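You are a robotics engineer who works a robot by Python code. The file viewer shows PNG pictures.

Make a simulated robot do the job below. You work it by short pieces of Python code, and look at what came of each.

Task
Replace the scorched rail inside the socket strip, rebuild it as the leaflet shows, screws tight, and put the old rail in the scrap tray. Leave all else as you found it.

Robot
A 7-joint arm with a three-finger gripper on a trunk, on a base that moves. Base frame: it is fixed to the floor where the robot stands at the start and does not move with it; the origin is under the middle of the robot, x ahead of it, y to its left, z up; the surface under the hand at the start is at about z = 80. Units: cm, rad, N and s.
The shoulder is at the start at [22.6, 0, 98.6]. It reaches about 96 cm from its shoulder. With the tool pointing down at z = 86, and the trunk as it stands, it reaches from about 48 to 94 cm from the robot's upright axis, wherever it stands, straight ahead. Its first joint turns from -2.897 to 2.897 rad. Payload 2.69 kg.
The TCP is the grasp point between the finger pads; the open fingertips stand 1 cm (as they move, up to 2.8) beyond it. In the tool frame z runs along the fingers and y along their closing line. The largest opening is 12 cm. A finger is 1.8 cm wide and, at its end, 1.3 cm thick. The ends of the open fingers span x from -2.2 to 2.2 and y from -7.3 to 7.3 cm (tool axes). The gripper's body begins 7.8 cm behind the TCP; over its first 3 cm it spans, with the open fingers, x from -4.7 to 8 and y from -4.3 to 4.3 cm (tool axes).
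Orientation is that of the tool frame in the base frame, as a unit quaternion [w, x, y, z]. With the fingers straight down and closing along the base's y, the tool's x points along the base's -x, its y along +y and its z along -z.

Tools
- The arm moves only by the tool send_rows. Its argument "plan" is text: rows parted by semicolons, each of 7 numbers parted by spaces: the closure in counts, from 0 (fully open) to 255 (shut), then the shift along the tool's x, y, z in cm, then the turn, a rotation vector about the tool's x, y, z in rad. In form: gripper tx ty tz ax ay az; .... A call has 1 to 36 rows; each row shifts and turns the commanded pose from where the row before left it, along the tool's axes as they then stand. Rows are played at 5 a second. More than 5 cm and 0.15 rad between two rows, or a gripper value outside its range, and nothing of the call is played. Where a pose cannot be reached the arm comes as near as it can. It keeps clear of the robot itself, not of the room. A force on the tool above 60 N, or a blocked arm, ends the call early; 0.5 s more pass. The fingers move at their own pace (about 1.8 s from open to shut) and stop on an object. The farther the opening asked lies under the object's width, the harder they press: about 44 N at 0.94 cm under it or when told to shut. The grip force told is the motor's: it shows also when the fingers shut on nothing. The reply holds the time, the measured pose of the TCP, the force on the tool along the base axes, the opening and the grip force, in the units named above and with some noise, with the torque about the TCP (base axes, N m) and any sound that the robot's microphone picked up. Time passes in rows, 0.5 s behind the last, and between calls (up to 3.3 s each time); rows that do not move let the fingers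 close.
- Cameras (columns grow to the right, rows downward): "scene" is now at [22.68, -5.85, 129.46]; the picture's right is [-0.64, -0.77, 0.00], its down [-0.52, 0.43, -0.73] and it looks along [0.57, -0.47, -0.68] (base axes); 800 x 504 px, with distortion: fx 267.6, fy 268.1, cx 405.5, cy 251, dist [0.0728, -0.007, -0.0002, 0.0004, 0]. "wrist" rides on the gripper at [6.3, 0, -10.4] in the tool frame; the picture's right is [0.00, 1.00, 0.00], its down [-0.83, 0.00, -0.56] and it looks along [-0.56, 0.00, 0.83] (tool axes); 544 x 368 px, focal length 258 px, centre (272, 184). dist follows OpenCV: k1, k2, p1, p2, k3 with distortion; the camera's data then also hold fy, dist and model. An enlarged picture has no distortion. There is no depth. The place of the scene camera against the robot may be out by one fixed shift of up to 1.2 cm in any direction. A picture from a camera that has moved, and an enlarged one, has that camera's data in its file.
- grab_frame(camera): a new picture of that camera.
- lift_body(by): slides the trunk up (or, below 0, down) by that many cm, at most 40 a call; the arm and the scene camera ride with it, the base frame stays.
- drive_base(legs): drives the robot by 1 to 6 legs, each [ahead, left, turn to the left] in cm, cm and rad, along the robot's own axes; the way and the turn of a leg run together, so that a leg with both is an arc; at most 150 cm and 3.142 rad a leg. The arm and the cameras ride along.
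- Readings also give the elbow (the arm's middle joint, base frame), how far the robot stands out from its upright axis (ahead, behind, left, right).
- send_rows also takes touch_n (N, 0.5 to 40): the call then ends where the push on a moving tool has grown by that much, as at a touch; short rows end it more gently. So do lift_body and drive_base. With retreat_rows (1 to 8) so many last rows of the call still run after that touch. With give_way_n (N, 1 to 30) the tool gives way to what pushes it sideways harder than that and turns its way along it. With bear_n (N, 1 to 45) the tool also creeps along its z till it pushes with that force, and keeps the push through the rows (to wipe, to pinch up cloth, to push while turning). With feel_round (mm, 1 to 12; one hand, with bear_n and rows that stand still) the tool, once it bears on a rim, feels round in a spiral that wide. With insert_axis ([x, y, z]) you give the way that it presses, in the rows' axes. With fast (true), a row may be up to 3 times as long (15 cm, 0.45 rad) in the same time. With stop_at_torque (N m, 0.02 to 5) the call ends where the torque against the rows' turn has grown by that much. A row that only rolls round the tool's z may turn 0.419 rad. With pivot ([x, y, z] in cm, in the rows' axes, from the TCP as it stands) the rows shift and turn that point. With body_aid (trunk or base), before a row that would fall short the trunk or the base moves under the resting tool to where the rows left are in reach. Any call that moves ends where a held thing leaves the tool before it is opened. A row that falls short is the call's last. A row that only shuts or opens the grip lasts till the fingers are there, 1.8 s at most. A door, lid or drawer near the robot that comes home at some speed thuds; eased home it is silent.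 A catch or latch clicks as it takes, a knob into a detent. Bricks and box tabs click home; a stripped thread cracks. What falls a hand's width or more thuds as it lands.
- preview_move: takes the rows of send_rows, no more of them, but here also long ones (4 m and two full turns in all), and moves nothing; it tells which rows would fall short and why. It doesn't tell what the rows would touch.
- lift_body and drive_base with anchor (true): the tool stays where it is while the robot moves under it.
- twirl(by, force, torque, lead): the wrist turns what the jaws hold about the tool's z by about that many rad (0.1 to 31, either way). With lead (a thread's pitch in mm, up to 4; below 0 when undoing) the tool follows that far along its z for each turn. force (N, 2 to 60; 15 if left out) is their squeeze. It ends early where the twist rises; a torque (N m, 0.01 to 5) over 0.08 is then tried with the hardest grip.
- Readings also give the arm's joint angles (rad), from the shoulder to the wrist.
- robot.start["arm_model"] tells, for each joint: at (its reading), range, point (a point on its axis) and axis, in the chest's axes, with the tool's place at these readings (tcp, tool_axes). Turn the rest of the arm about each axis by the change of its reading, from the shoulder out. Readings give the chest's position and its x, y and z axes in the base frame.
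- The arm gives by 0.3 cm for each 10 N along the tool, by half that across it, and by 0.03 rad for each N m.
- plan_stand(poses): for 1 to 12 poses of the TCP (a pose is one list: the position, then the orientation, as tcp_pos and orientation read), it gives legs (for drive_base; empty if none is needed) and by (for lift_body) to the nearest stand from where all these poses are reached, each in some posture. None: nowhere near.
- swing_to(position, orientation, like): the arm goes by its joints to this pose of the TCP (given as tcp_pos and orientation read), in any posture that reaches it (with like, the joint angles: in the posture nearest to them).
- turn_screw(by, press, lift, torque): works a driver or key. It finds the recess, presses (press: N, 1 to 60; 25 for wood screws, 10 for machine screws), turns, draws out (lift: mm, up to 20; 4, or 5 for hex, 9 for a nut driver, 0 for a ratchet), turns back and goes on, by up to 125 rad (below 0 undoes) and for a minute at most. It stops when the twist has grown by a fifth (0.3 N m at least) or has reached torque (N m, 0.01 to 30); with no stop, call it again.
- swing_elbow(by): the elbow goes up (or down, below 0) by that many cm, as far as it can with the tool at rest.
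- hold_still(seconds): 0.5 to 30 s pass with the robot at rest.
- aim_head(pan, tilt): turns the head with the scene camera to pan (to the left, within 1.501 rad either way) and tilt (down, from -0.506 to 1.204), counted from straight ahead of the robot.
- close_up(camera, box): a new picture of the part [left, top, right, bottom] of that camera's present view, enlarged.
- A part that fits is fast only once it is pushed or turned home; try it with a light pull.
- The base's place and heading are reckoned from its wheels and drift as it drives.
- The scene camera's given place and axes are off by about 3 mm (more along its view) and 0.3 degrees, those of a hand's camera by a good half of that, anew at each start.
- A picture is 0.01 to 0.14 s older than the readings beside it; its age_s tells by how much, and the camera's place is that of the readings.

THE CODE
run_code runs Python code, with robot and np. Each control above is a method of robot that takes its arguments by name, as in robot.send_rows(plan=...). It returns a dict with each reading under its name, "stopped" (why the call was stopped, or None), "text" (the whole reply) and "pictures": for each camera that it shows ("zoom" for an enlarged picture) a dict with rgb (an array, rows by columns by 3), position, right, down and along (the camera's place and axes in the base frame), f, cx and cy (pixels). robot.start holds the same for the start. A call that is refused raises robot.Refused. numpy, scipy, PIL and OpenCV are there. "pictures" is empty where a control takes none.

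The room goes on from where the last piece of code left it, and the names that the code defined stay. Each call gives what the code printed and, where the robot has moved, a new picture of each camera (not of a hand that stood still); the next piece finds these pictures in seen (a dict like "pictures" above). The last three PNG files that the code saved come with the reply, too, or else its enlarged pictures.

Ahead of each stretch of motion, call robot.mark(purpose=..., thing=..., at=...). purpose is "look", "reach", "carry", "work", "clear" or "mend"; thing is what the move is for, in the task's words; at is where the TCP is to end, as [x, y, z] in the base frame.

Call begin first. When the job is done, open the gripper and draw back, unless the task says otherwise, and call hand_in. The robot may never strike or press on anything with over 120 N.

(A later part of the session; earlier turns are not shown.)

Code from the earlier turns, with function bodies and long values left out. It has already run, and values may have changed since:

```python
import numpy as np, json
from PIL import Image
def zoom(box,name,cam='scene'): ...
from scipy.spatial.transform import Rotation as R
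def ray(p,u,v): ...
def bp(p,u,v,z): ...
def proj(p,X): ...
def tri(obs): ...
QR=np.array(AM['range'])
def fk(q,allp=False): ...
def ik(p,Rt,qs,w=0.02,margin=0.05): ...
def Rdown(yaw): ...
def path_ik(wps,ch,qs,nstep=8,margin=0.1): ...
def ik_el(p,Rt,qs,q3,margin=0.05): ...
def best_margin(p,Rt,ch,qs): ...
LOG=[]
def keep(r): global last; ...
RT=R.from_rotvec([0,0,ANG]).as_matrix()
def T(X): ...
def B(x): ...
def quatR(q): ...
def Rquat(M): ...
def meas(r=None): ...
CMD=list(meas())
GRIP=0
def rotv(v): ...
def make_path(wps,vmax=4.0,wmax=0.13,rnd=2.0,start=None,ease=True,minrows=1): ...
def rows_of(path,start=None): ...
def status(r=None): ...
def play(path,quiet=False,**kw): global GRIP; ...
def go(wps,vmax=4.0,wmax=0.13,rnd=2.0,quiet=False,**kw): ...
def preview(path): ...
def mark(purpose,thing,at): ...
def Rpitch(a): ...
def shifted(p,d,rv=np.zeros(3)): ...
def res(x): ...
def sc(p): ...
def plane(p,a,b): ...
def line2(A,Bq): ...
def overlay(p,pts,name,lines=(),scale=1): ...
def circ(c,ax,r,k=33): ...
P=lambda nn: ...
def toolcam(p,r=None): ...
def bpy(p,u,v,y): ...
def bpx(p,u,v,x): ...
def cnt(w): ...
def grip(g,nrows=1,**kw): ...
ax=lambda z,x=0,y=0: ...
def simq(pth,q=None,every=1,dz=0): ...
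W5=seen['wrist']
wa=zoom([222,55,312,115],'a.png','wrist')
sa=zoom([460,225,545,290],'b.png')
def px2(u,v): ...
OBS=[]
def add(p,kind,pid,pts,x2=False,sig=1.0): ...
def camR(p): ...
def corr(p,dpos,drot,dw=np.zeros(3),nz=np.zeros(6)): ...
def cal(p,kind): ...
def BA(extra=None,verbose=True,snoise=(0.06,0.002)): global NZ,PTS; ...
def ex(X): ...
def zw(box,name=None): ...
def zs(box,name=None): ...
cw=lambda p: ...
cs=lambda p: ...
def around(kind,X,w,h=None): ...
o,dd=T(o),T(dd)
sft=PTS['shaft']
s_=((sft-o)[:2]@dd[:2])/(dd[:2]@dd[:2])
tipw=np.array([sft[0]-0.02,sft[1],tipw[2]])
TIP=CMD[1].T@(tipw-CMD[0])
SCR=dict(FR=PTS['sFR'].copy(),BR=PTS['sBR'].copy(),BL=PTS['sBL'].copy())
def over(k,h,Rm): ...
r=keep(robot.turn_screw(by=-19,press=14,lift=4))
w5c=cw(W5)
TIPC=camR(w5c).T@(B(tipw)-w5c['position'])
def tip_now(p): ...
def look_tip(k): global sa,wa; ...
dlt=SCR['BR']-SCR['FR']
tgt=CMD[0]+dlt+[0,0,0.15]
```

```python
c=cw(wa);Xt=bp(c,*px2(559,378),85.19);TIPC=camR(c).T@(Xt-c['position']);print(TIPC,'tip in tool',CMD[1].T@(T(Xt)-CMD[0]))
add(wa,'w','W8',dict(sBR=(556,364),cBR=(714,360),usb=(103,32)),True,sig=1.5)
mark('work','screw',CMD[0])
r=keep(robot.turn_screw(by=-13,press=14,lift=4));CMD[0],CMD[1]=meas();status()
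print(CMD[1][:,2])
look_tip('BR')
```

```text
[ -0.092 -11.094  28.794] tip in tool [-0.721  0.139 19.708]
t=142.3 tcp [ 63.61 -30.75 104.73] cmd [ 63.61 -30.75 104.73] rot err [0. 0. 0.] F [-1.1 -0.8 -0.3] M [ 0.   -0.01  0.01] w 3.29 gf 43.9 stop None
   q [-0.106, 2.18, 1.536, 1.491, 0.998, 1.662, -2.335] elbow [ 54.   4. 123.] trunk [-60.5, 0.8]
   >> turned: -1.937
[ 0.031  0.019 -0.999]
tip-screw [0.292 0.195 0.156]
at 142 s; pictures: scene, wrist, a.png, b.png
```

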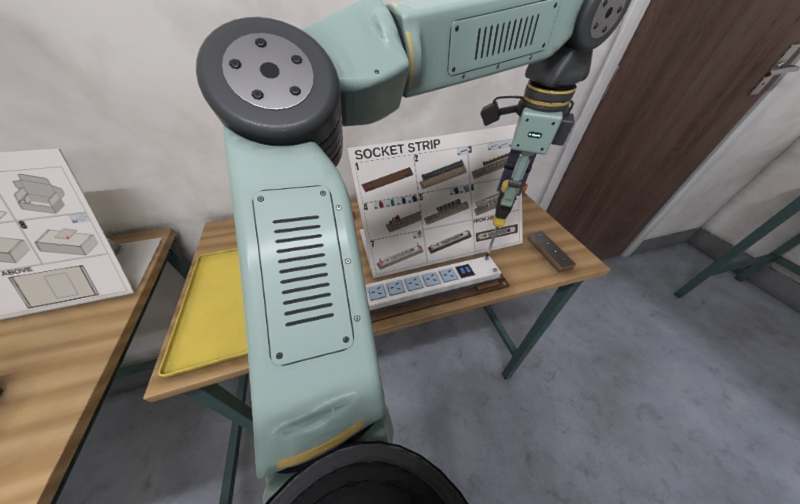

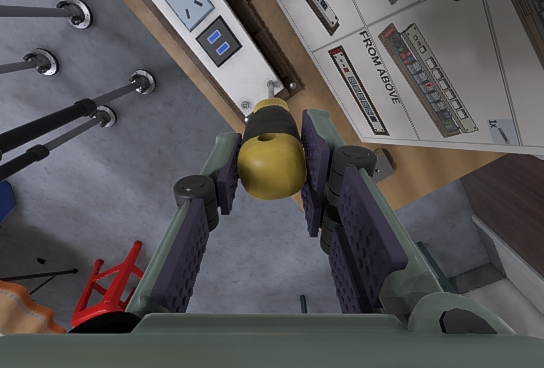

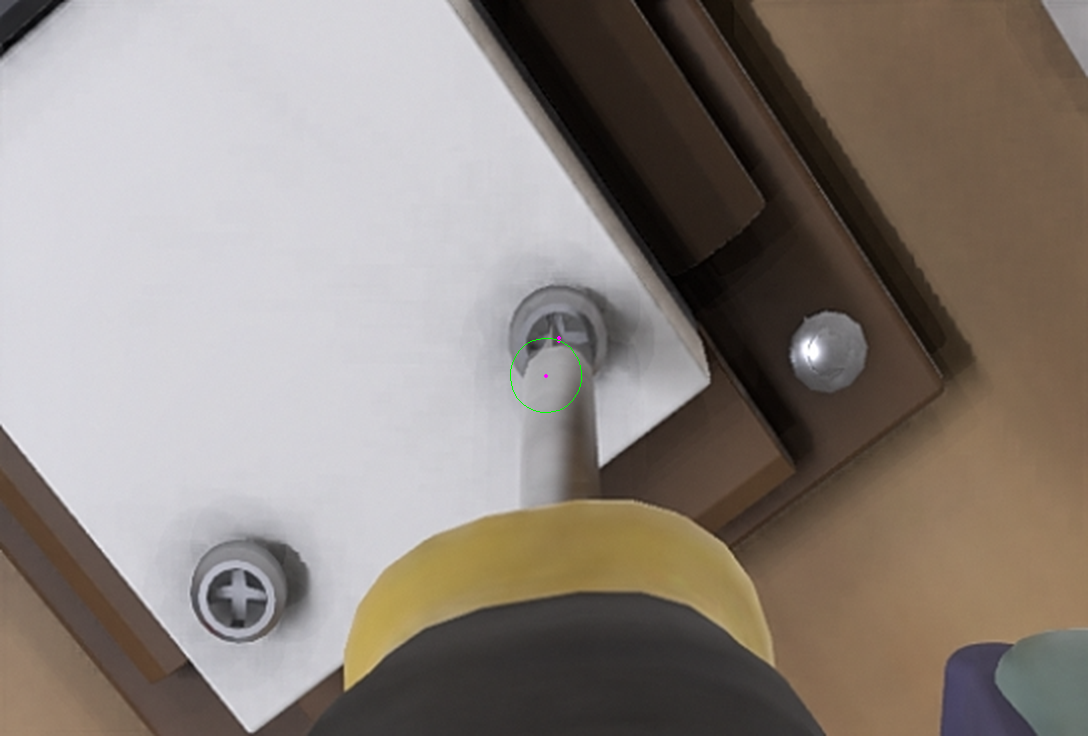

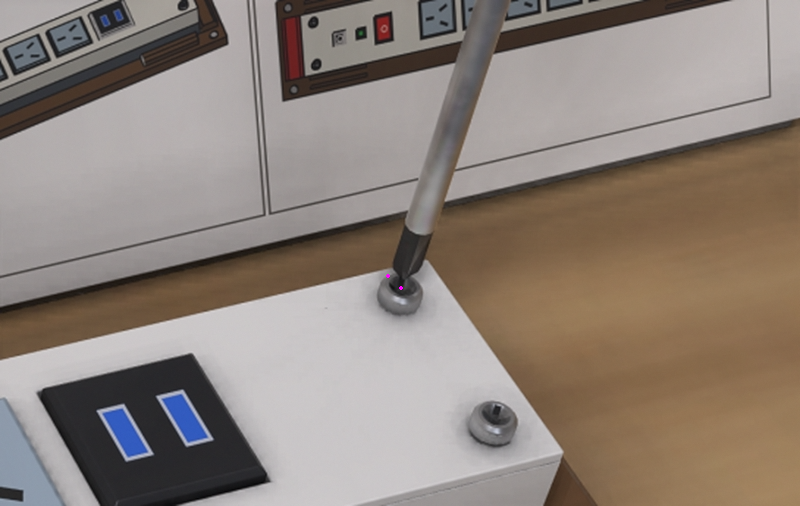

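```python
TIP=np.array([-0.39,0,19.68])
tp0=CMD[0]+CMD[1]@TIP;print(tp0)
def tip_path(tips_R,**kw):
    # waypoints given for the tip
    pth=make_path([(p,Rm) for p,Rm in tips_R],start=(CMD[0]+CMD[1]@TIP,CMD[1]),**kw)
    return [(p-Rm@TIP,Rm,g) for p,Rm,g in pth]
mark('mend','screw',tp0+[0,0,0.5+19.68])
play(tip_path([(tp0+[0,0,0.6],Rdown(3.6)),(tp0+[0,0,0.6],Rdown(2.2)),(tp0+[0,0,0.5],Rdown(1.0))],wmax=0.138,rnd=0.5))
look_tip('BR')
```

```text
[ 63.982 -30.688  85.05 ]
t=147.6 tcp [ 64.02 -31.14 105.01] cmd [ 63.77 -31.02 105.23] rot err [ 0.009  0.005 -0.   ] F [0.2 0.8 0. ] M [0.01 0.   0.  ] w 3.29 gf 43.4 stop None
   q [-0.044, 1.916, 1.269, 1.443, 1.243, 1.906, 0.641] elbow [ 59.   2. 116.] trunk [-60.5, 0.8]
   >> joints allow a turn about the tool's z of: [2.269, -3.665]
tip-screw [0.166 0.115 0.725]
at 148 s; pictures: scene, wrist, a.png, b.png
```

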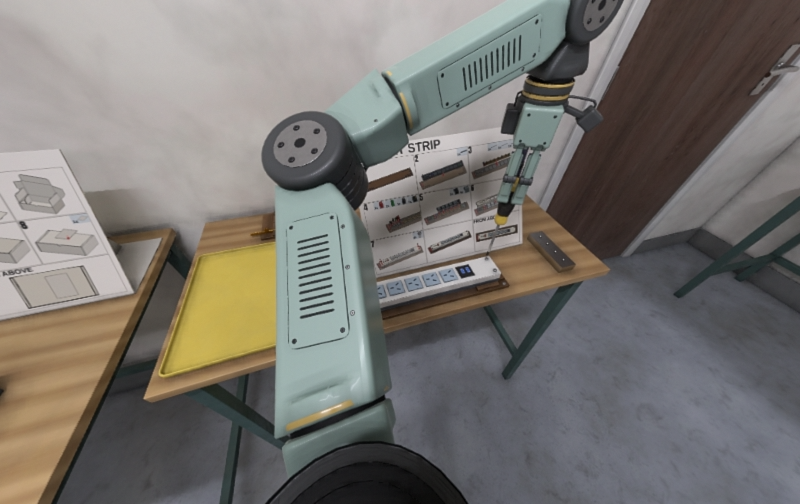

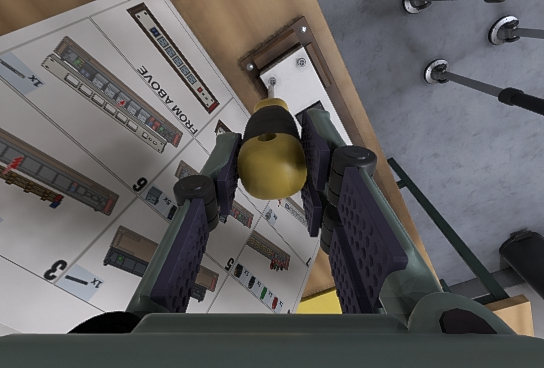

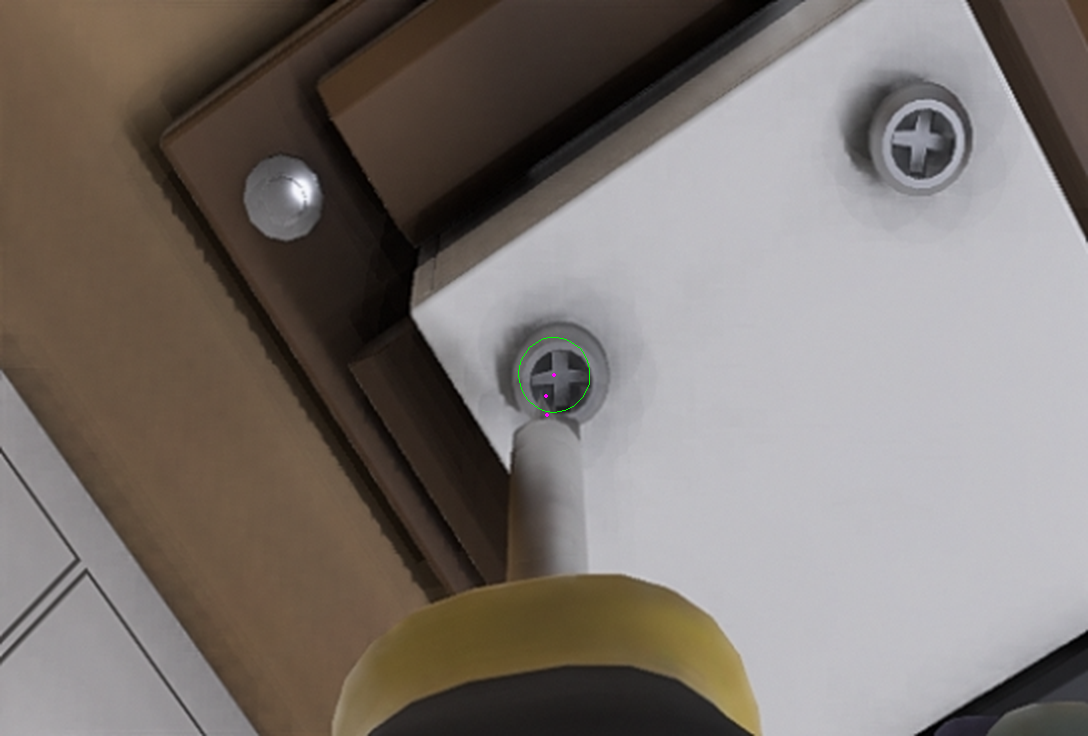

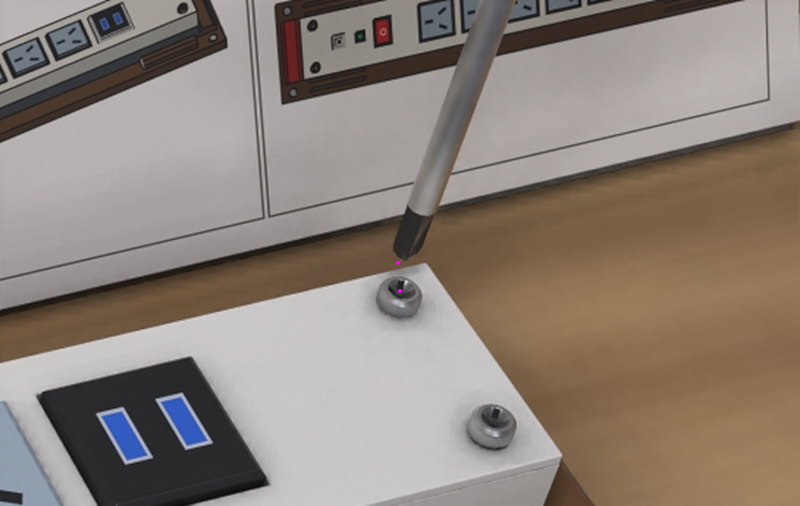

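```python
def tip_delta(k,u,v,h=0.5,ztop=None):
    zt=ztop or SCR[k][2]
    X=T(bp(cw(wa),*px2(u,v),zt));d=X+[0,0,h]-tip_now(wa);print('screw',X,'delta',d);return d
dl=tip_delta('BR',561,376)
mark('work','screw',CMD[0]+dl)
go([(CMD[0]+dl,None)],vmax=0.4,quiet=True)
r=keep(robot.turn_screw(by=-12.5,press=14,lift=4));CMD[0],CMD[1]=meas();status()
print(CMD[1][:,2])
look_tip('BR')
```

```text
screw [ 63.673 -30.76   84.698] delta [-0.213 -0.075 -0.225]
t=200.8 tcp [ 63.65 -30.82 104.81] cmd [ 63.65 -30.82 104.81] rot err [0. 0. 0.] F [0.2 0.6 0.1] M [-0.02 -0.03  0.  ] w 3.29 gf 44.4 stop None
   q [-0.101, 2.176, 1.539, 1.485, 1.0, 1.665, -2.339] elbow [ 55.   3. 124.] trunk [-60.6, 0.7]
   >> turned: -6.685
[ 0.029  0.025 -0.999]
tip-screw [0.307 0.211 0.341]
at 201 s; pictures: scene, wrist, a.png, b.png
```

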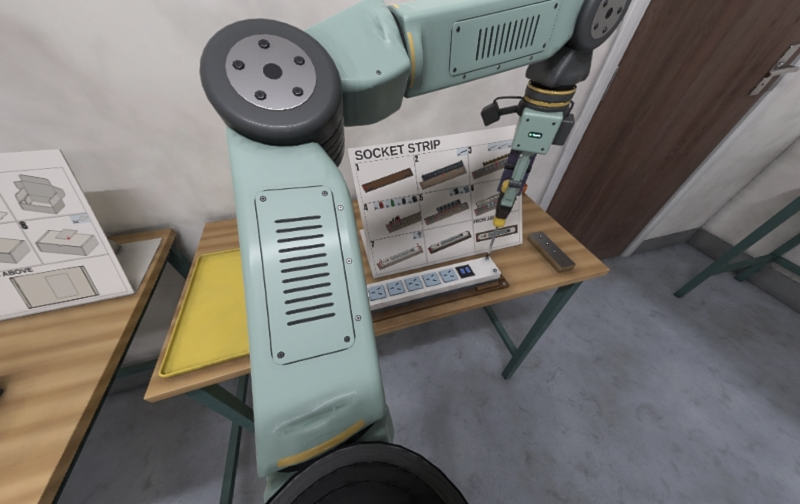

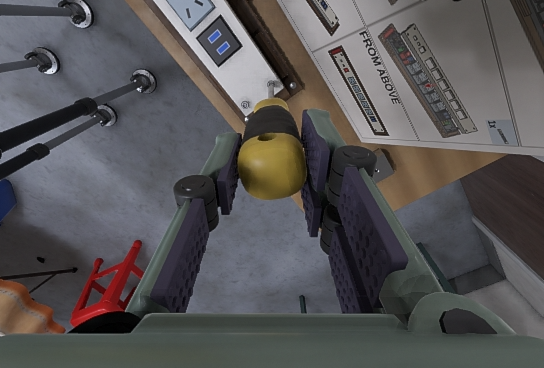

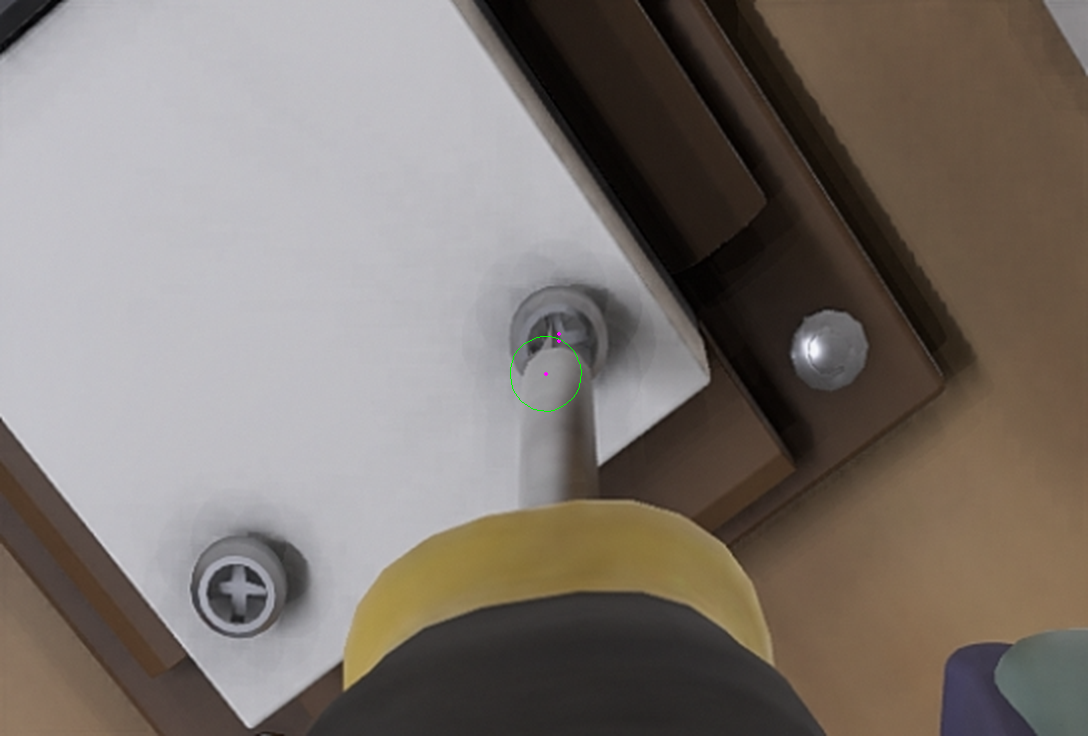

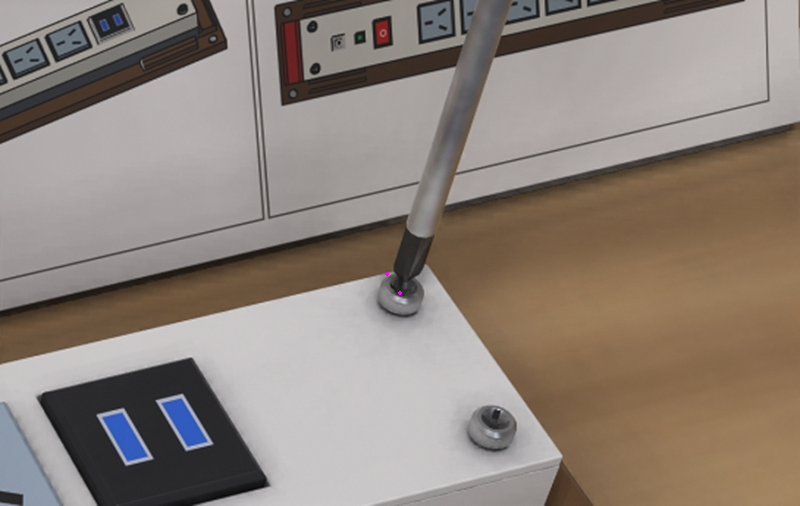

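```python
add(wa,'w','W10',dict(cBR=(709,381),cFR=(251,728),rivBR=(828,349)),True,sig=1.0)
for o in OBS:
    if o[3]=='W8': p8=o[1]
add(p8,'w','W8',dict(rivBR=(845,283)),True,sig=1.0)
tipw10=tip_now(wa);c_old=cw(wa)
BA(ex,snoise=(0.03,0.001))
SCR=dict(FR=PTS['sFR'].copy(),BR=PTS['sBR'].copy(),BL=PTS['sBL'].copy());SCR['FL']=SCR['BL']+SCR['FR']-SCR['BR']
print('tip now',tip_now(wa),'in tool',CMD[1].T@(tip_now(wa)-CMD[0]))
```

```text
wrist [ 0.017 -0.127  0.013] [ 0.    -0.     0.001] scene [ 1.014 -0.225 -0.92 ] [-0.001  0.001 -0.001] rms 0.41900311738066176
  btn [61.94  6.38 84.71];  cBL [64.72  9.97 84.25];  cBR [ 64.66 -31.88  84.26];  cFR [ 59.12 -31.84  84.24];  h1 [ 68.9  -50.1   82.02];  h2 [ 65.87 -50.09  82.03];  h3 [ 62.89 -50.08  82.02];  h4 [ 59.88 -50.07  82.02];  kFL [ 70.79 -48.12  82.02];  kFR [ 70.82 -52.11  82.01];  kNL [ 57.9  -48.1   82.01];  kNR [ 57.89 -52.08  81.98];  rivBL [65.64 11.05 81.14];  rivBR [ 65.55 -33.12  80.36];  rivFR [ 58.2  -32.97  81.14];  sBL [63.82  8.75 84.66];  sBR [ 63.81 -30.7   84.66];  sFR [ 60.02 -30.68  84.66];  shaft [ 59.5  -30.8   86.51];  usb [ 63.64 -25.87  84.33];
   S1 [ 0. -0. -0.] [ 0.  0. -0.]
   S5 [-0.  0.  0.] [-0. -0.  0.]
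   W1 [-0.    0.01  0.  ] [ 0. -0.  0.]
   W10 [-0.04 -0.03  0.01] [-0.001  0.002 -0.   ]
   W2 [ 0.02 -0.01  0.01] [-0.    -0.    -0.001]
   W4 [-0.   -0.02 -0.01] [-0.     0.    -0.001]
   W5 [-0.01 -0.01  0.  ] [-0.  0.  0.]
   W6 [0.   0.01 0.01] [0. 0. 0.]
   W7 [-0.01  0.03 -0.01] [ 0.    -0.     0.001]
   W8 [ 0.03  0.03 -0.01] [ 0.001 -0.002  0.   ]
bad []
tip now [ 63.912 -30.568  84.942] in tool [-0.38  -0.101 19.868]
at 201 s; pictures: none, as the robot has not moved
```

```python
def ex(X):
    return [(X[a][2]-X[b][2])/0.03 for a,b in (('cBL','cFR'),('cBL','cBR'),('sBL','sFR'),('sBL','sBR'),('rivBL','rivFR'),('rivBL','rivBR'),('h1','h4'),('kFL','kNL'),('kFL','kFR'),('kFL','h1'))]
BA(ex,snoise=(0.06,0.003))
SCR=dict(FR=PTS['sFR'].copy(),BR=PTS['sBR'].copy(),BL=PTS['sBL'].copy());SCR['FL']=SCR['BL']+SCR['FR']-SCR['BR']
tp0=CMD[0]+CMD[1]@TIP;print(tp0)
tg=SCR['BL']+[0,0,0.6]
pth=tip_path([(tp0+[0,0,2.0],None),((63,-12,87.5),Rdown(2.9)),(tg+[0,-1,1.5],Rdown(1.95)),(tg,Rdown(1.9))],wmax=0.135,rnd=1.5)
mark('reach','screw',pth[-1][0])
play(pth)
look_tip('BL')
```

```text
wrist [ 0.041 -0.111 -0.005] [0.    0.    0.001] scene [ 0.899 -0.25  -0.819] [-0.001  0.    -0.001] rms 0.4012114363455674
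  btn [61.94  6.44 84.69];  cBL [64.72 10.04 84.24];  cBR [ 64.66 -31.91  84.25];  cFR [ 59.11 -31.88  84.22];  h1 [ 68.88 -50.13  82.02];  h2 [ 65.86 -50.11  82.03];  h3 [ 62.87 -50.1   82.02];  h4 [ 59.86 -50.1   82.02];  kFL [ 70.78 -48.15  82.02];  kFR [ 70.81 -52.14  82.01];  kNL [ 57.88 -48.13  82.01];  kNR [ 57.86 -52.11  81.99];  rivBL [65.64 11.13 81.1 ];  rivBR [ 65.59 -33.02  81.1 ];  rivFR [ 58.18 -33.01  81.11];  sBL [63.82  8.81 84.64];  sBR [ 63.8  -30.73  84.64];  sFR [ 60.   -30.71  84.64];  shaft [ 59.48 -30.84  86.49];  usb [ 63.63 -25.89  84.31];
   S1 [ 0. -0. -0.] [ 0.  0. -0.]
   S5 [-0.  0.  0.] [-0.  0.  0.]
   W1 [-0.    0.02  0.  ] [ 0.001 -0.     0.   ]
   W10 [-0.03 -0.02  0.01] [-0.001  0.003 -0.001]
   W2 [ 0.03 -0.01  0.01] [-0.    -0.    -0.001]
   W4 [-0.   -0.02 -0.01] [-0.     0.001 -0.001]
   W5 [ 0.   -0.02  0.02] [-0.001  0.     0.   ]
   W6 [0.01 0.02 0.02] [ 0.  0. -0.]
   W7 [-0.02  0.02 -0.01] [ 0.    -0.     0.002]
   W8 [ 0.01  0.01 -0.03] [ 0.001 -0.002  0.   ]
bad []
[ 63.981 -30.641  85.13 ]
t=204.9 tcp [ 64.11   8.71 104.73] cmd [ 63.94   8.45 104.92] rot err [-0.004  0.002  0.003] F [-0.  -0.4 -0.7] M [0.   0.   0.01] w 3.22 gf 43.4 stop None
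   q [-1.155, 1.878, 1.087, 1.922, 1.091, 1.885, 0.321] elbow [ 41.  34. 116.] trunk [-60.7, 0.7]
   >> joints allow a turn about the tool's z of: [2.618, -1.047]
tip-screw [-0.05   0.142  0.332]
at 205 s; pictures: scene, wrist, a.png, b.png
```

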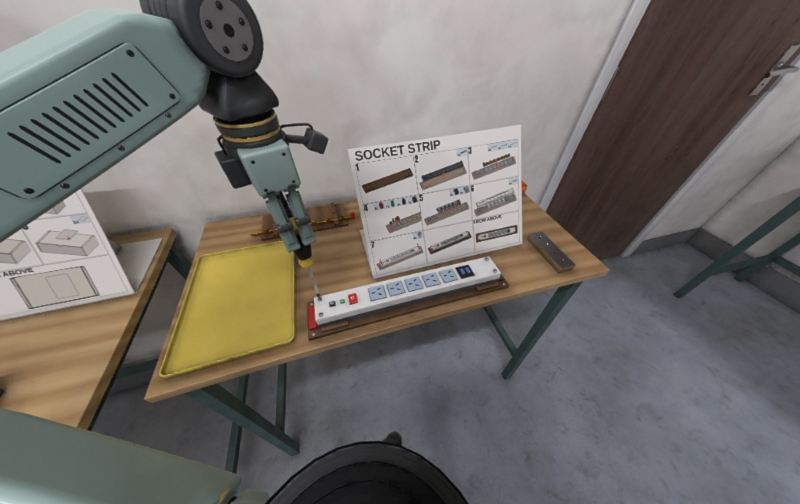

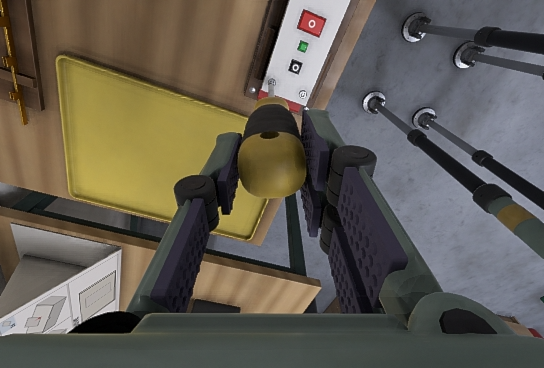

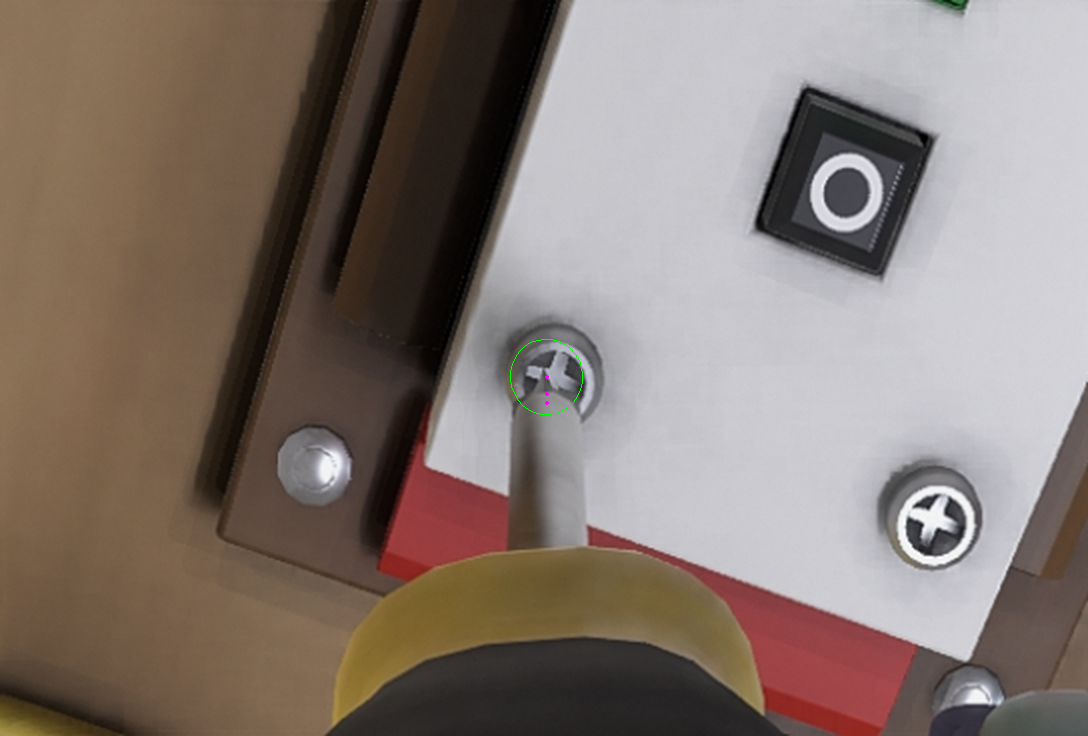

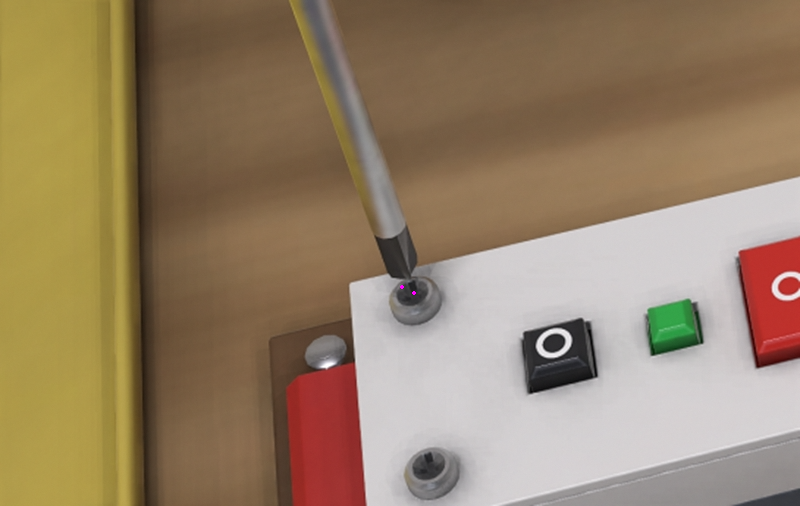

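```python
add(wa,'w','W11',dict(sBL=(554,376),sFL=(936,523),btn=(846,192),rivBL=(315,465),cBL=(427,465),cFL=(967,660)),True,sig=1.0)
add(sa,'s','S11',dict(sBL=(414,292),sFL=(430,464),btn=(554,343),rivBL=(325,350),cBL=(350,283)),sig=1.5)
dl=tip_delta('BL',554,376)
dl[:2]*=0.8
mark('work','screw',CMD[0]+dl)
go([(CMD[0]+dl,None)],vmax=0.4,quiet=True)
r=keep(robot.turn_screw(by=-10,press=14,lift=4));CMD[0],CMD[1]=meas();status()
print(CMD[1][:,2])
look_tip('BL')
```

```text
screw [63.756  8.784 84.643] delta [-0.011 -0.173  0.168]
t=239.5 tcp [ 64.05   8.77 104.61] cmd [ 64.05   8.77 104.61] rot err [0. 0. 0.] F [ 0.1  0.9 -0.6] M [-0.   -0.02 -0.02] w 3.22 gf 44.2 stop the wrist has no room to roll
   q [-1.19, 1.962, 1.143, 1.908, 1.03, 1.822, 2.121] elbow [ 39.  33. 118.] trunk [-60.5, 0.8]
   >> the upper arm leant on something, up to 49 N | hardest press of base, trunk or arm so far: 42 N | turned: -0.332 | stopped: the wrist has no room to roll
[-0.019  0.001 -1.   ]
tip-screw [0.09  0.089 0.193]
at 240 s; hardest press of base, trunk or arm so far: 42 N; pictures: scene, wrist, a.png, b.png
```

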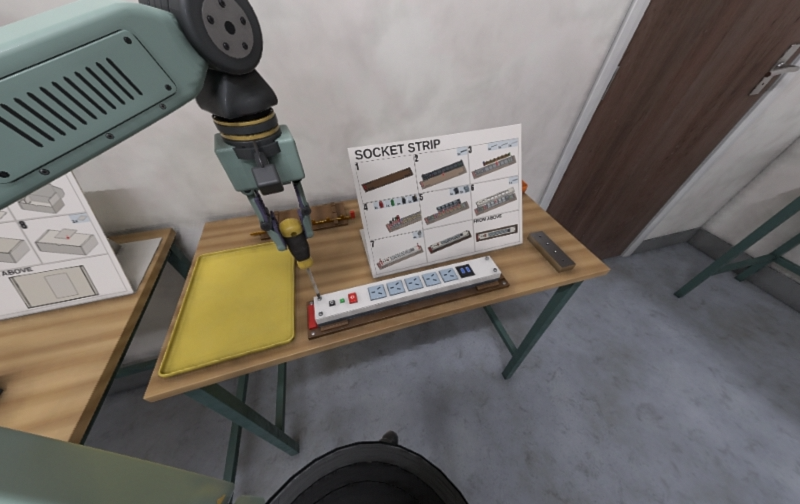

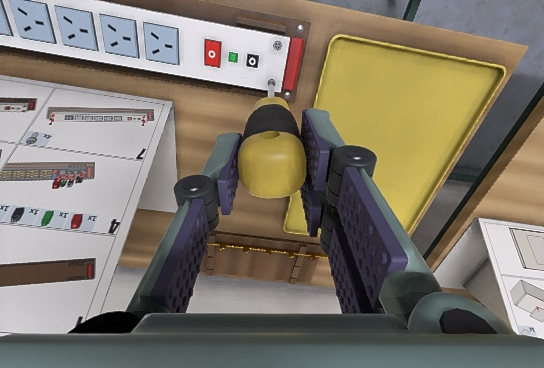

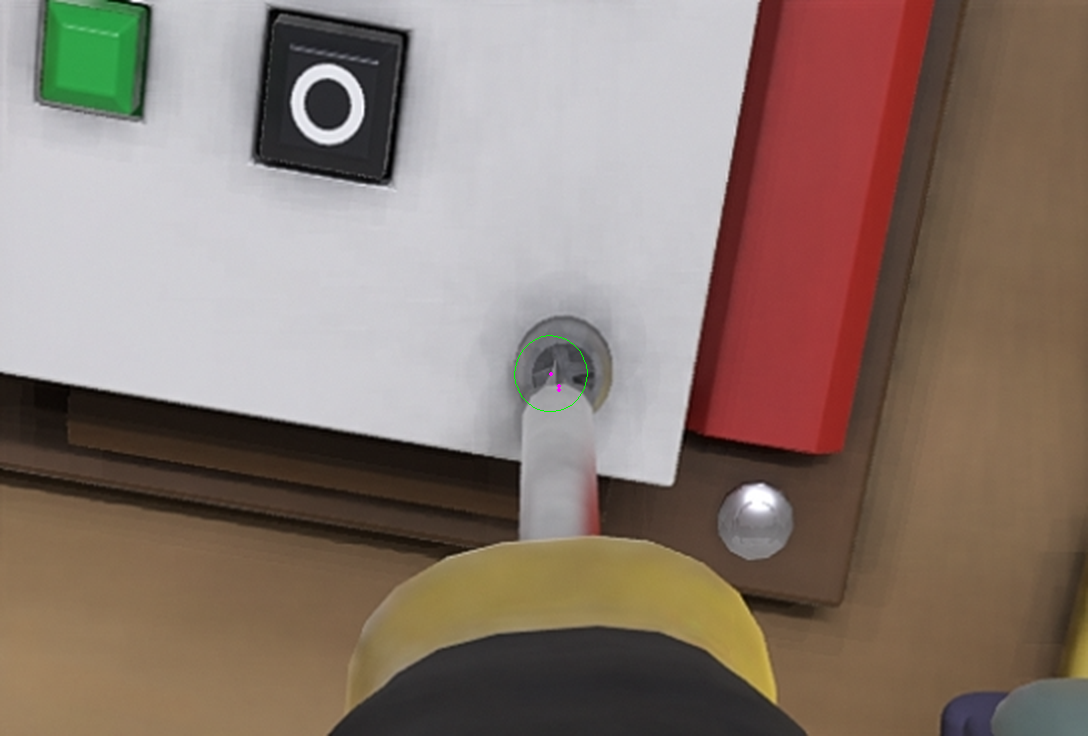

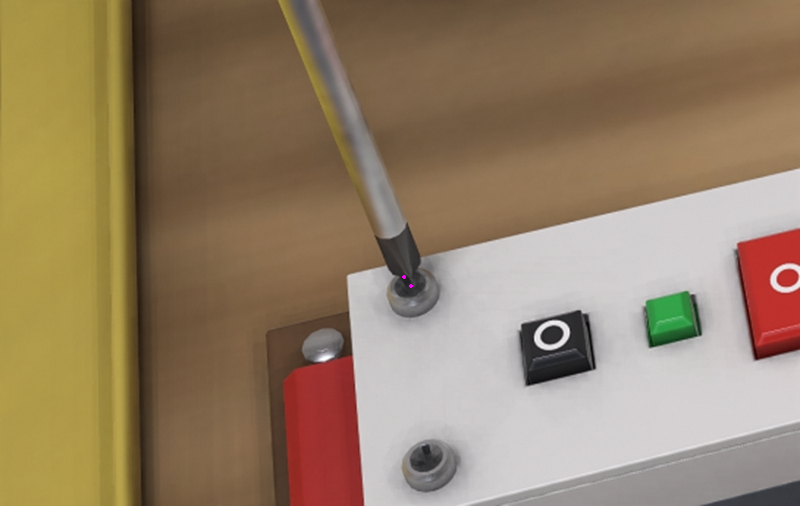

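```python
def about_vertical(P0,ang,step=0.14,g=None,dz=0):
    N=int(np.ceil(abs(ang)/step))+1;w=np.ones(N);w[0]=w[-1]=0.5;s=np.cumsum(w)/w.sum();out=[]
    for f in s:
        M=rotv([0,0,ang*f]);out.append((P0+M@(CMD[0]-P0)+[0,0,dz*f],M@CMD[1],GRIP if g is None else g))
    return out
tp0=CMD[0]+CMD[1]@TIP;print(tp0)
for a in (2.0,2.6,3.2,4.0):
    print(a,end=' ');preview(about_vertical(tp0,a))
print(LOG[-1]['text'])
```

```text
[64.058  8.845 84.926]
2.0 every row is in reach
2.6 every row is in reach
3.2 every row is in reach
4.0 every row is in reach
time_s: 239.5
tcp_pos: [62.59, -16.16, 104.61]
orientation: [-0.009, 0.116, 0.993, 0.003]
wrist_force: [0.4, 0.8, -0.6]
torque: [-0.01, -0.02, -0.02]
gripper_width: 3.22
grip_force: 44.2
joint angles: [-1.19, 1.962, 1.143, 1.908, 1.03, 1.822, 2.121]
elbow: [48.96, 15.75, 117.94]
the upper arm leant on something, up to 49 N
trunk travel left (down, up): [-60.5, 0.8]
robot x, y, heading: [3.3, 2.65, -0.382]
stands out: [67.6, 30.6, 36.5, 30.6]
chest position: [14.92, -2.23, 102.9]
chest axes: [[0.928, -0.3726, 0.0], [0.3726, 0.928, 0.0], [0.0, 0.0, 1.0]]
head pan, tilt: [-0.302, 0.798]
hardest press of base, trunk or arm so far: 42 N
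turned: -0.332
stopped: the wrist has no room to roll
at 240 s; hardest press of base, trunk or arm so far: 42 N; pictures: scene, wrist
```

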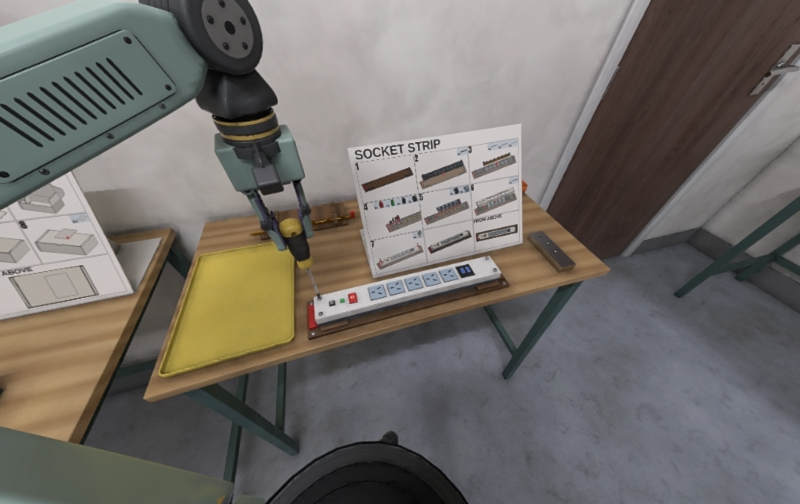

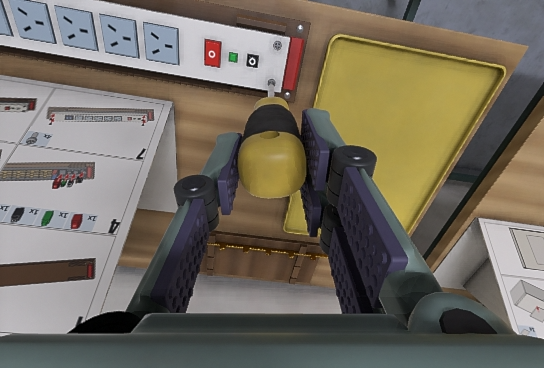

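```python
for l in LOG: print(l['time_s'],l['chest position'],l['joint angles'][:3],l['trunk travel left (down, up)'])
robot.mark(purpose='look',thing='room beside the upper arm',at=last['tcp_pos'])
r=keep(robot.aim_head(pan=1.0,tilt=0.75));status()
```

```text
1.8 [15.06, -2.15, 98.56] [-1.021, 1.682, 1.166] [-56.3, 5.1]
3.0 [15.07, -2.15, 98.56] [-1.021, 1.682, 1.164] [-56.3, 5.1]
9.7 [15.03, -2.13, 98.51] [0.92, 1.857, 2.117] [-56.3, 5.1]
13.3 [15.03, -2.13, 98.51] [0.887, 1.791, 2.286] [-56.3, 5.1]
14.1 [15.03, -2.12, 98.52] [0.885, 1.792, 2.286] [-56.3, 5.1]
16.0 [15.04, -2.13, 98.51] [0.951, 1.787, 2.241] [-56.3, 5.1]
17.7 [15.03, -2.13, 98.51] [0.963, 1.758, 2.251] [-56.3, 5.1]
19.0 [15.03, -2.13, 98.51] [0.977, 1.745, 2.258] [-56.3, 5.1]
20.1 [14.92, -2.11, 102.67] [0.979, 1.747, 2.265] [-60.3, 1.1]
24.0 [14.9, -2.1, 102.63] [-0.063, 1.892, 1.21] [-60.3, 1.1]
24.9 [14.91, -2.1, 102.62] [-0.065, 1.894, 1.211] [-60.3, 1.1]
86.5 [15.07, -2.13, 102.75] [-0.14, 2.18, 1.47] [-60.4, 0.9]
88.0 [15.11, -2.25, 102.53] [-0.091, 2.04, 1.389] [-60.4, 0.9]
142.3 [15.08, -2.1, 102.91] [-0.106, 2.18, 1.536] [-60.5, 0.8]
147.6 [15.11, -2.23, 102.88] [-0.044, 1.916, 1.269] [-60.5, 0.8]
148.2 [15.11, -2.22, 102.88] [-0.042, 1.915, 1.271] [-60.5, 0.8]
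200.8 [15.11, -2.22, 102.92] [-0.101, 2.176, 1.539] [-60.6, 0.7]
204.9 [15.14, -2.16, 103.12] [-1.155, 1.878, 1.087] [-60.7, 0.7]
205.5 [15.14, -2.15, 103.12] [-1.148, 1.881, 1.084] [-60.7, 0.7]
239.5 [14.92, -2.23, 102.9] [-1.19, 1.962, 1.143] [-60.5, 0.8]
t=241.4 tcp [ 64.06   8.78 104.59] cmd [ 64.05   8.77 104.61] rot err [-0.002 -0.001  0.002] F [-0.7  1.5 -0.7] M [-0.01  0.01  0.02] w 3.22 gf 43.0 stop None
   q [-1.19, 1.962, 1.143, 1.908, 1.031, 1.82, 2.121] elbow [ 39.  33. 118.] trunk [-60.5, 0.8]
   >> hardest press of base, trunk or arm so far: 42 N
at 241 s; hardest press of base, trunk or arm so far: 42 N; pictures: scene, wrist
```

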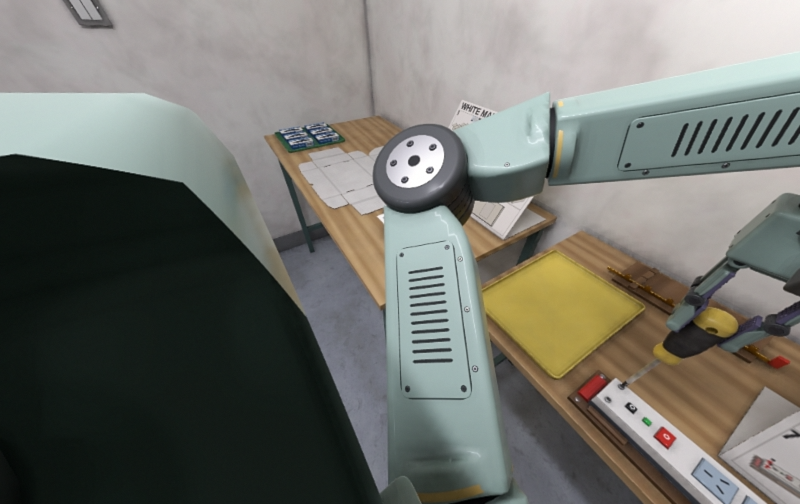

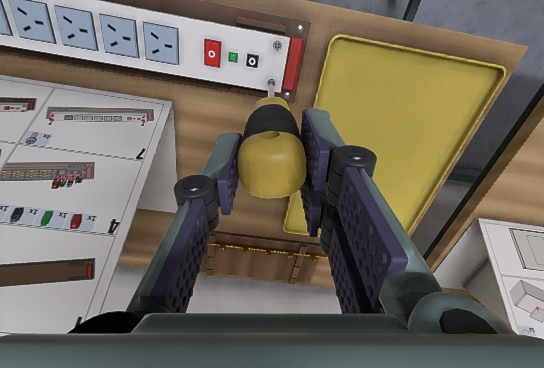

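```python
r=keep(robot.aim_head(pan=-0.3,tilt=0.8))
mark('work','screw',CMD[0])
z0=CMD[0][2]
grip(255,5,bear_n=12)
print('sank',z0-CMD[0][2])
look_tip('BL')
```

```text
t=244.4 tcp [ 64.1    8.89 104.02] cmd [ 64.1    8.89 104.02] rot err [0. 0. 0.] F [-0.3  0.1 10.7] M [0.07 0.08 0.01] w 3.22 gf 44.0 stop None
   q [-1.192, 1.955, 1.152, 1.92, 1.04, 1.813, 2.115] elbow [ 40.  33. 117.] trunk [-60.5, 0.8]
   >> mean force: [-0.16, 0.49, 6.59] | joints allow a turn about the tool's z of: [0.873, -0.698] | hardest press of base, trunk or arm so far: 42 N
sank 0.5900000000000034
tip-screw [ 0.109  0.054 -0.308]
at 244 s; hardest press of base, trunk or arm so far: 42 N; pictures: scene, wrist, a.png, b.png
```

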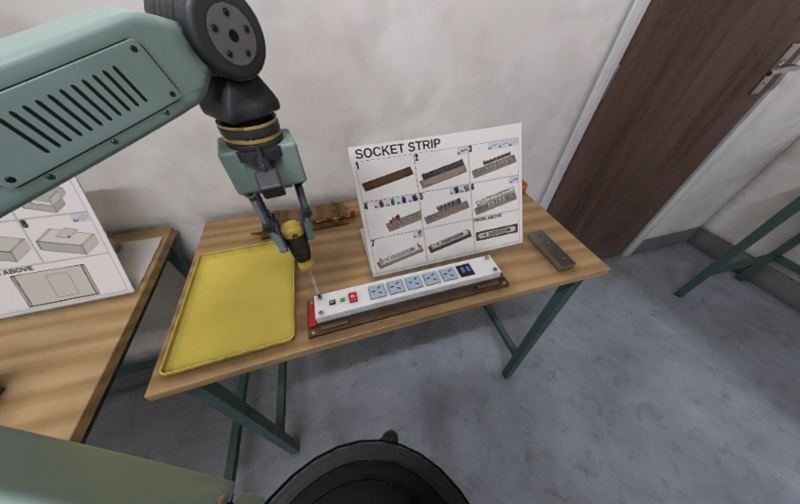

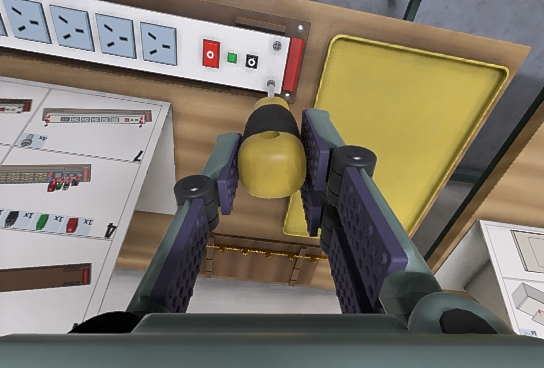

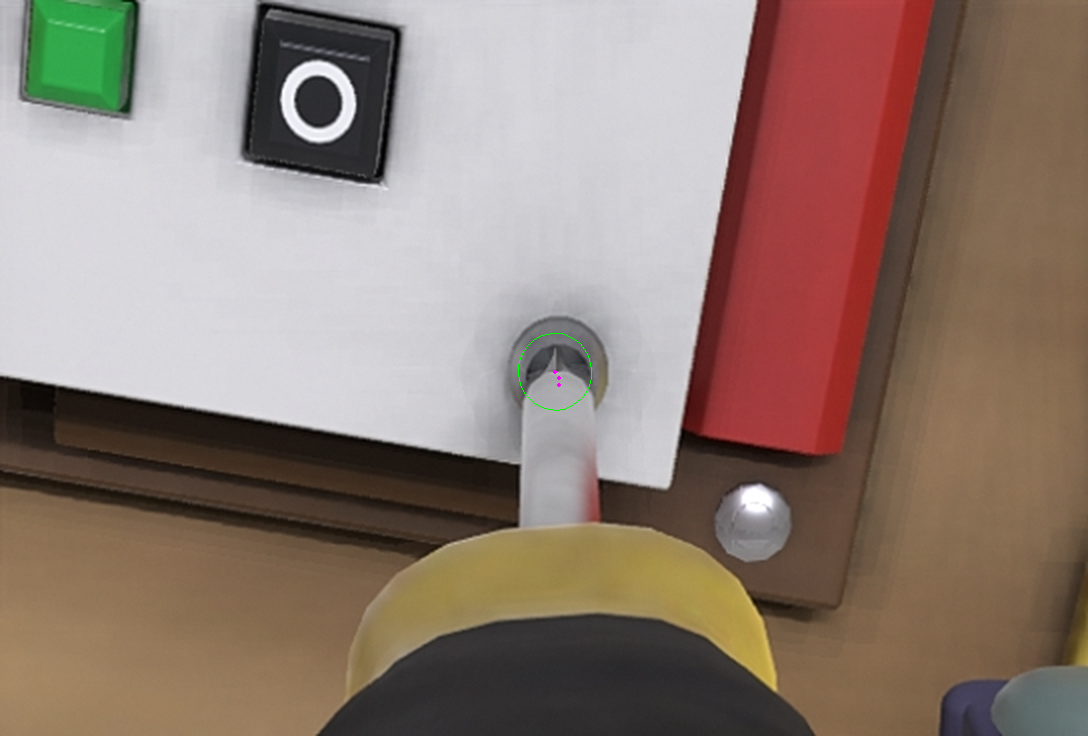

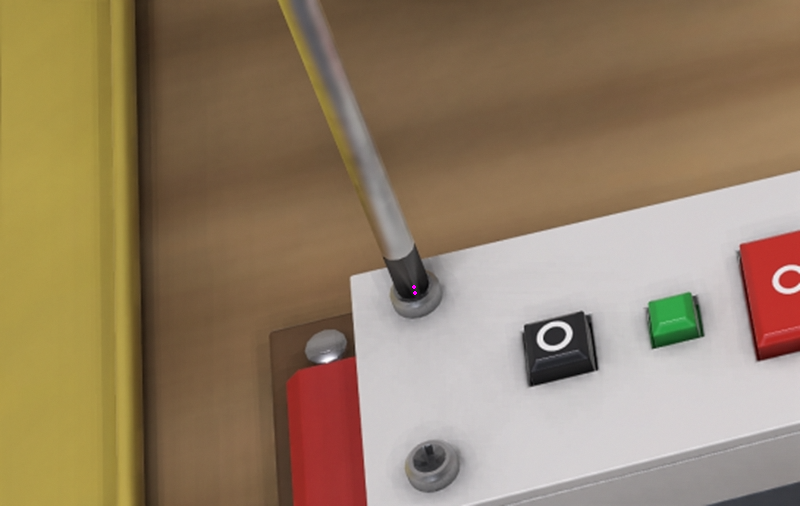

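```python
def jac(q):
    p,Rm=fk(q);J=np.zeros((6,7))
    for i in range(7):
        dq=q.copy();dq[i]+=1e-5;p1,R1=fk(dq);J[:3,i]=(p1-p)/1e-5/100;J[3:,i]=R.from_matrix(R1@Rm.T).as_rotvec()/1e-5
    return J
def simdiff(pth,q=None,show=3):
    ch=T(last['chest position']);Rc=RT.T@np.array(last['chest axes']).T
    q=np.array(last['joint angles'],float) if q is None else q.copy();out=[]
    for i,(p,Rm,g) in enumerate(pth):
        pc,Rcm=Rc.T@(p-ch),Rc.T@Rm
        for it in range(8):
            a,b=fk(q);e=np.r_[(pc-a)/100,R.from_matrix(Rcm@b.T).as_rotvec()]
            J=jac(q);free=np.ones(7,bool)
            for _ in range(3):
                dq=np.zeros(7);dq[free]=np.linalg.lstsq(J[:,free],e*(0.5 if it<4 else 1),rcond=1e-4)[0]
                bad=((q+dq>QR[:,1]+0.01)|(q+dq<QR[:,0]-0.01))&free
                if not bad.any():break
                free&=~bad
            q=q+dq
        out.append(q.copy())
        if show and (i%show==0 or i==len(pth)-1):print(i,p.round(1),q.round(2),(Rc@fk(q,True)[2][3]+ch).round(0))
    return np.array(out)
tp0=CMD[0]+CMD[1]@TIP
simdiff(about_vertical(tp0,1.4),show=1);
```

```text
0 [ 64.1   8.9 104. ] [-1.2   1.97  1.16  1.92  1.04  1.8   2.06] [ 39.  33. 118.]
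1 [ 64.1   8.9 104. ] [-1.21  1.99  1.18  1.91  1.02  1.78  1.93] [ 39.  33. 119.]
2 [ 64.2   8.9 104. ] [-1.22  2.01  1.19  1.91  1.    1.75  1.81] [ 38.  33. 120.]
3 [ 64.2   8.9 104. ] [-1.23  2.04  1.21  1.91  0.99  1.73  1.69] [ 38.  32. 120.]
4 [ 64.2   8.9 104. ] [-1.25  2.07  1.22  1.91  0.97  1.7   1.56] [ 37.  32. 121.]
5 [ 64.2   8.9 104. ] [-1.26  2.09  1.24  1.91  0.95  1.68  1.44] [ 37.  32. 122.]
6 [ 64.2   8.9 104. ] [-1.27  2.12  1.25  1.91  0.93  1.65  1.32] [ 37.  32. 123.]
7 [ 64.2   8.9 104. ] [-1.28  2.15  1.26  1.91  0.91  1.62  1.2 ] [ 36.  31. 124.]
8 [ 64.2   8.9 104. ] [-1.29  2.17  1.28  1.92  0.89  1.6   1.08] [ 36.  31. 124.]
9 [ 64.3   8.9 104. ] [-1.3   2.17  1.28  1.92  0.89  1.6   0.94] [ 36.  31. 124.]
10 [ 64.3   9.  104. ] [-1.3   2.17  1.28  1.92  0.89  1.6   0.87] [ 35.  31. 124.]
at 244 s; hardest press of base, trunk or arm so far: 42 N; pictures: none, as the robot has not moved
```

```python
r=keep(robot.swing_elbow(by=-5.5));status()
tp0=CMD[0]+CMD[1]@TIP
pth=about_vertical(tp0,1.4);qq=simdiff(pth,show=0);print(qq[-1])
if qq[-1][1]<2.07:
    play(pth,bear_n=13)
    look_tip('BL')
```

```text
t=245.2 tcp [ 64.11   8.9  104.02] cmd [ 64.1    8.89 104.02] rot err [-0.002 -0.001  0.   ] F [ 0.3 -0.2 11.5] M [ 0.01 -0.01 -0.02] w 3.22 gf 43.5 stop None
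   q [-1.119, 1.815, 1.063, 1.918, 1.126, 1.951, 2.039] elbow [ 42.  34. 113.] trunk [-60.5, 0.8]
   >> hardest press of base, trunk or arm so far: 42 N
[-1.245  2.045  1.203  1.915  0.979  1.711  0.785]
t=247.9 tcp [ 64.09   8.88 104.03] cmd [ 64.09   8.88 104.03] rot err [0. 0. 0.] F [-1.4 -0.2 14.4] M [0.02 0.22 0.  ] w 3.22 gf 44.0 stop None
   q [-1.243, 2.025, 1.187, 1.927, 0.99, 1.726, 0.768] elbow [ 38.  33. 120.] trunk [-60.5, 0.8]
   >> joints allow a turn about the tool's z of: [2.269, -0.175] | hardest press of base, trunk or arm so far: 42 N
tip-screw [-0.069  0.151 -0.483]
at 248 s; hardest press of base, trunk or arm so far: 42 N; pictures: scene, wrist, a.png, b.png
```

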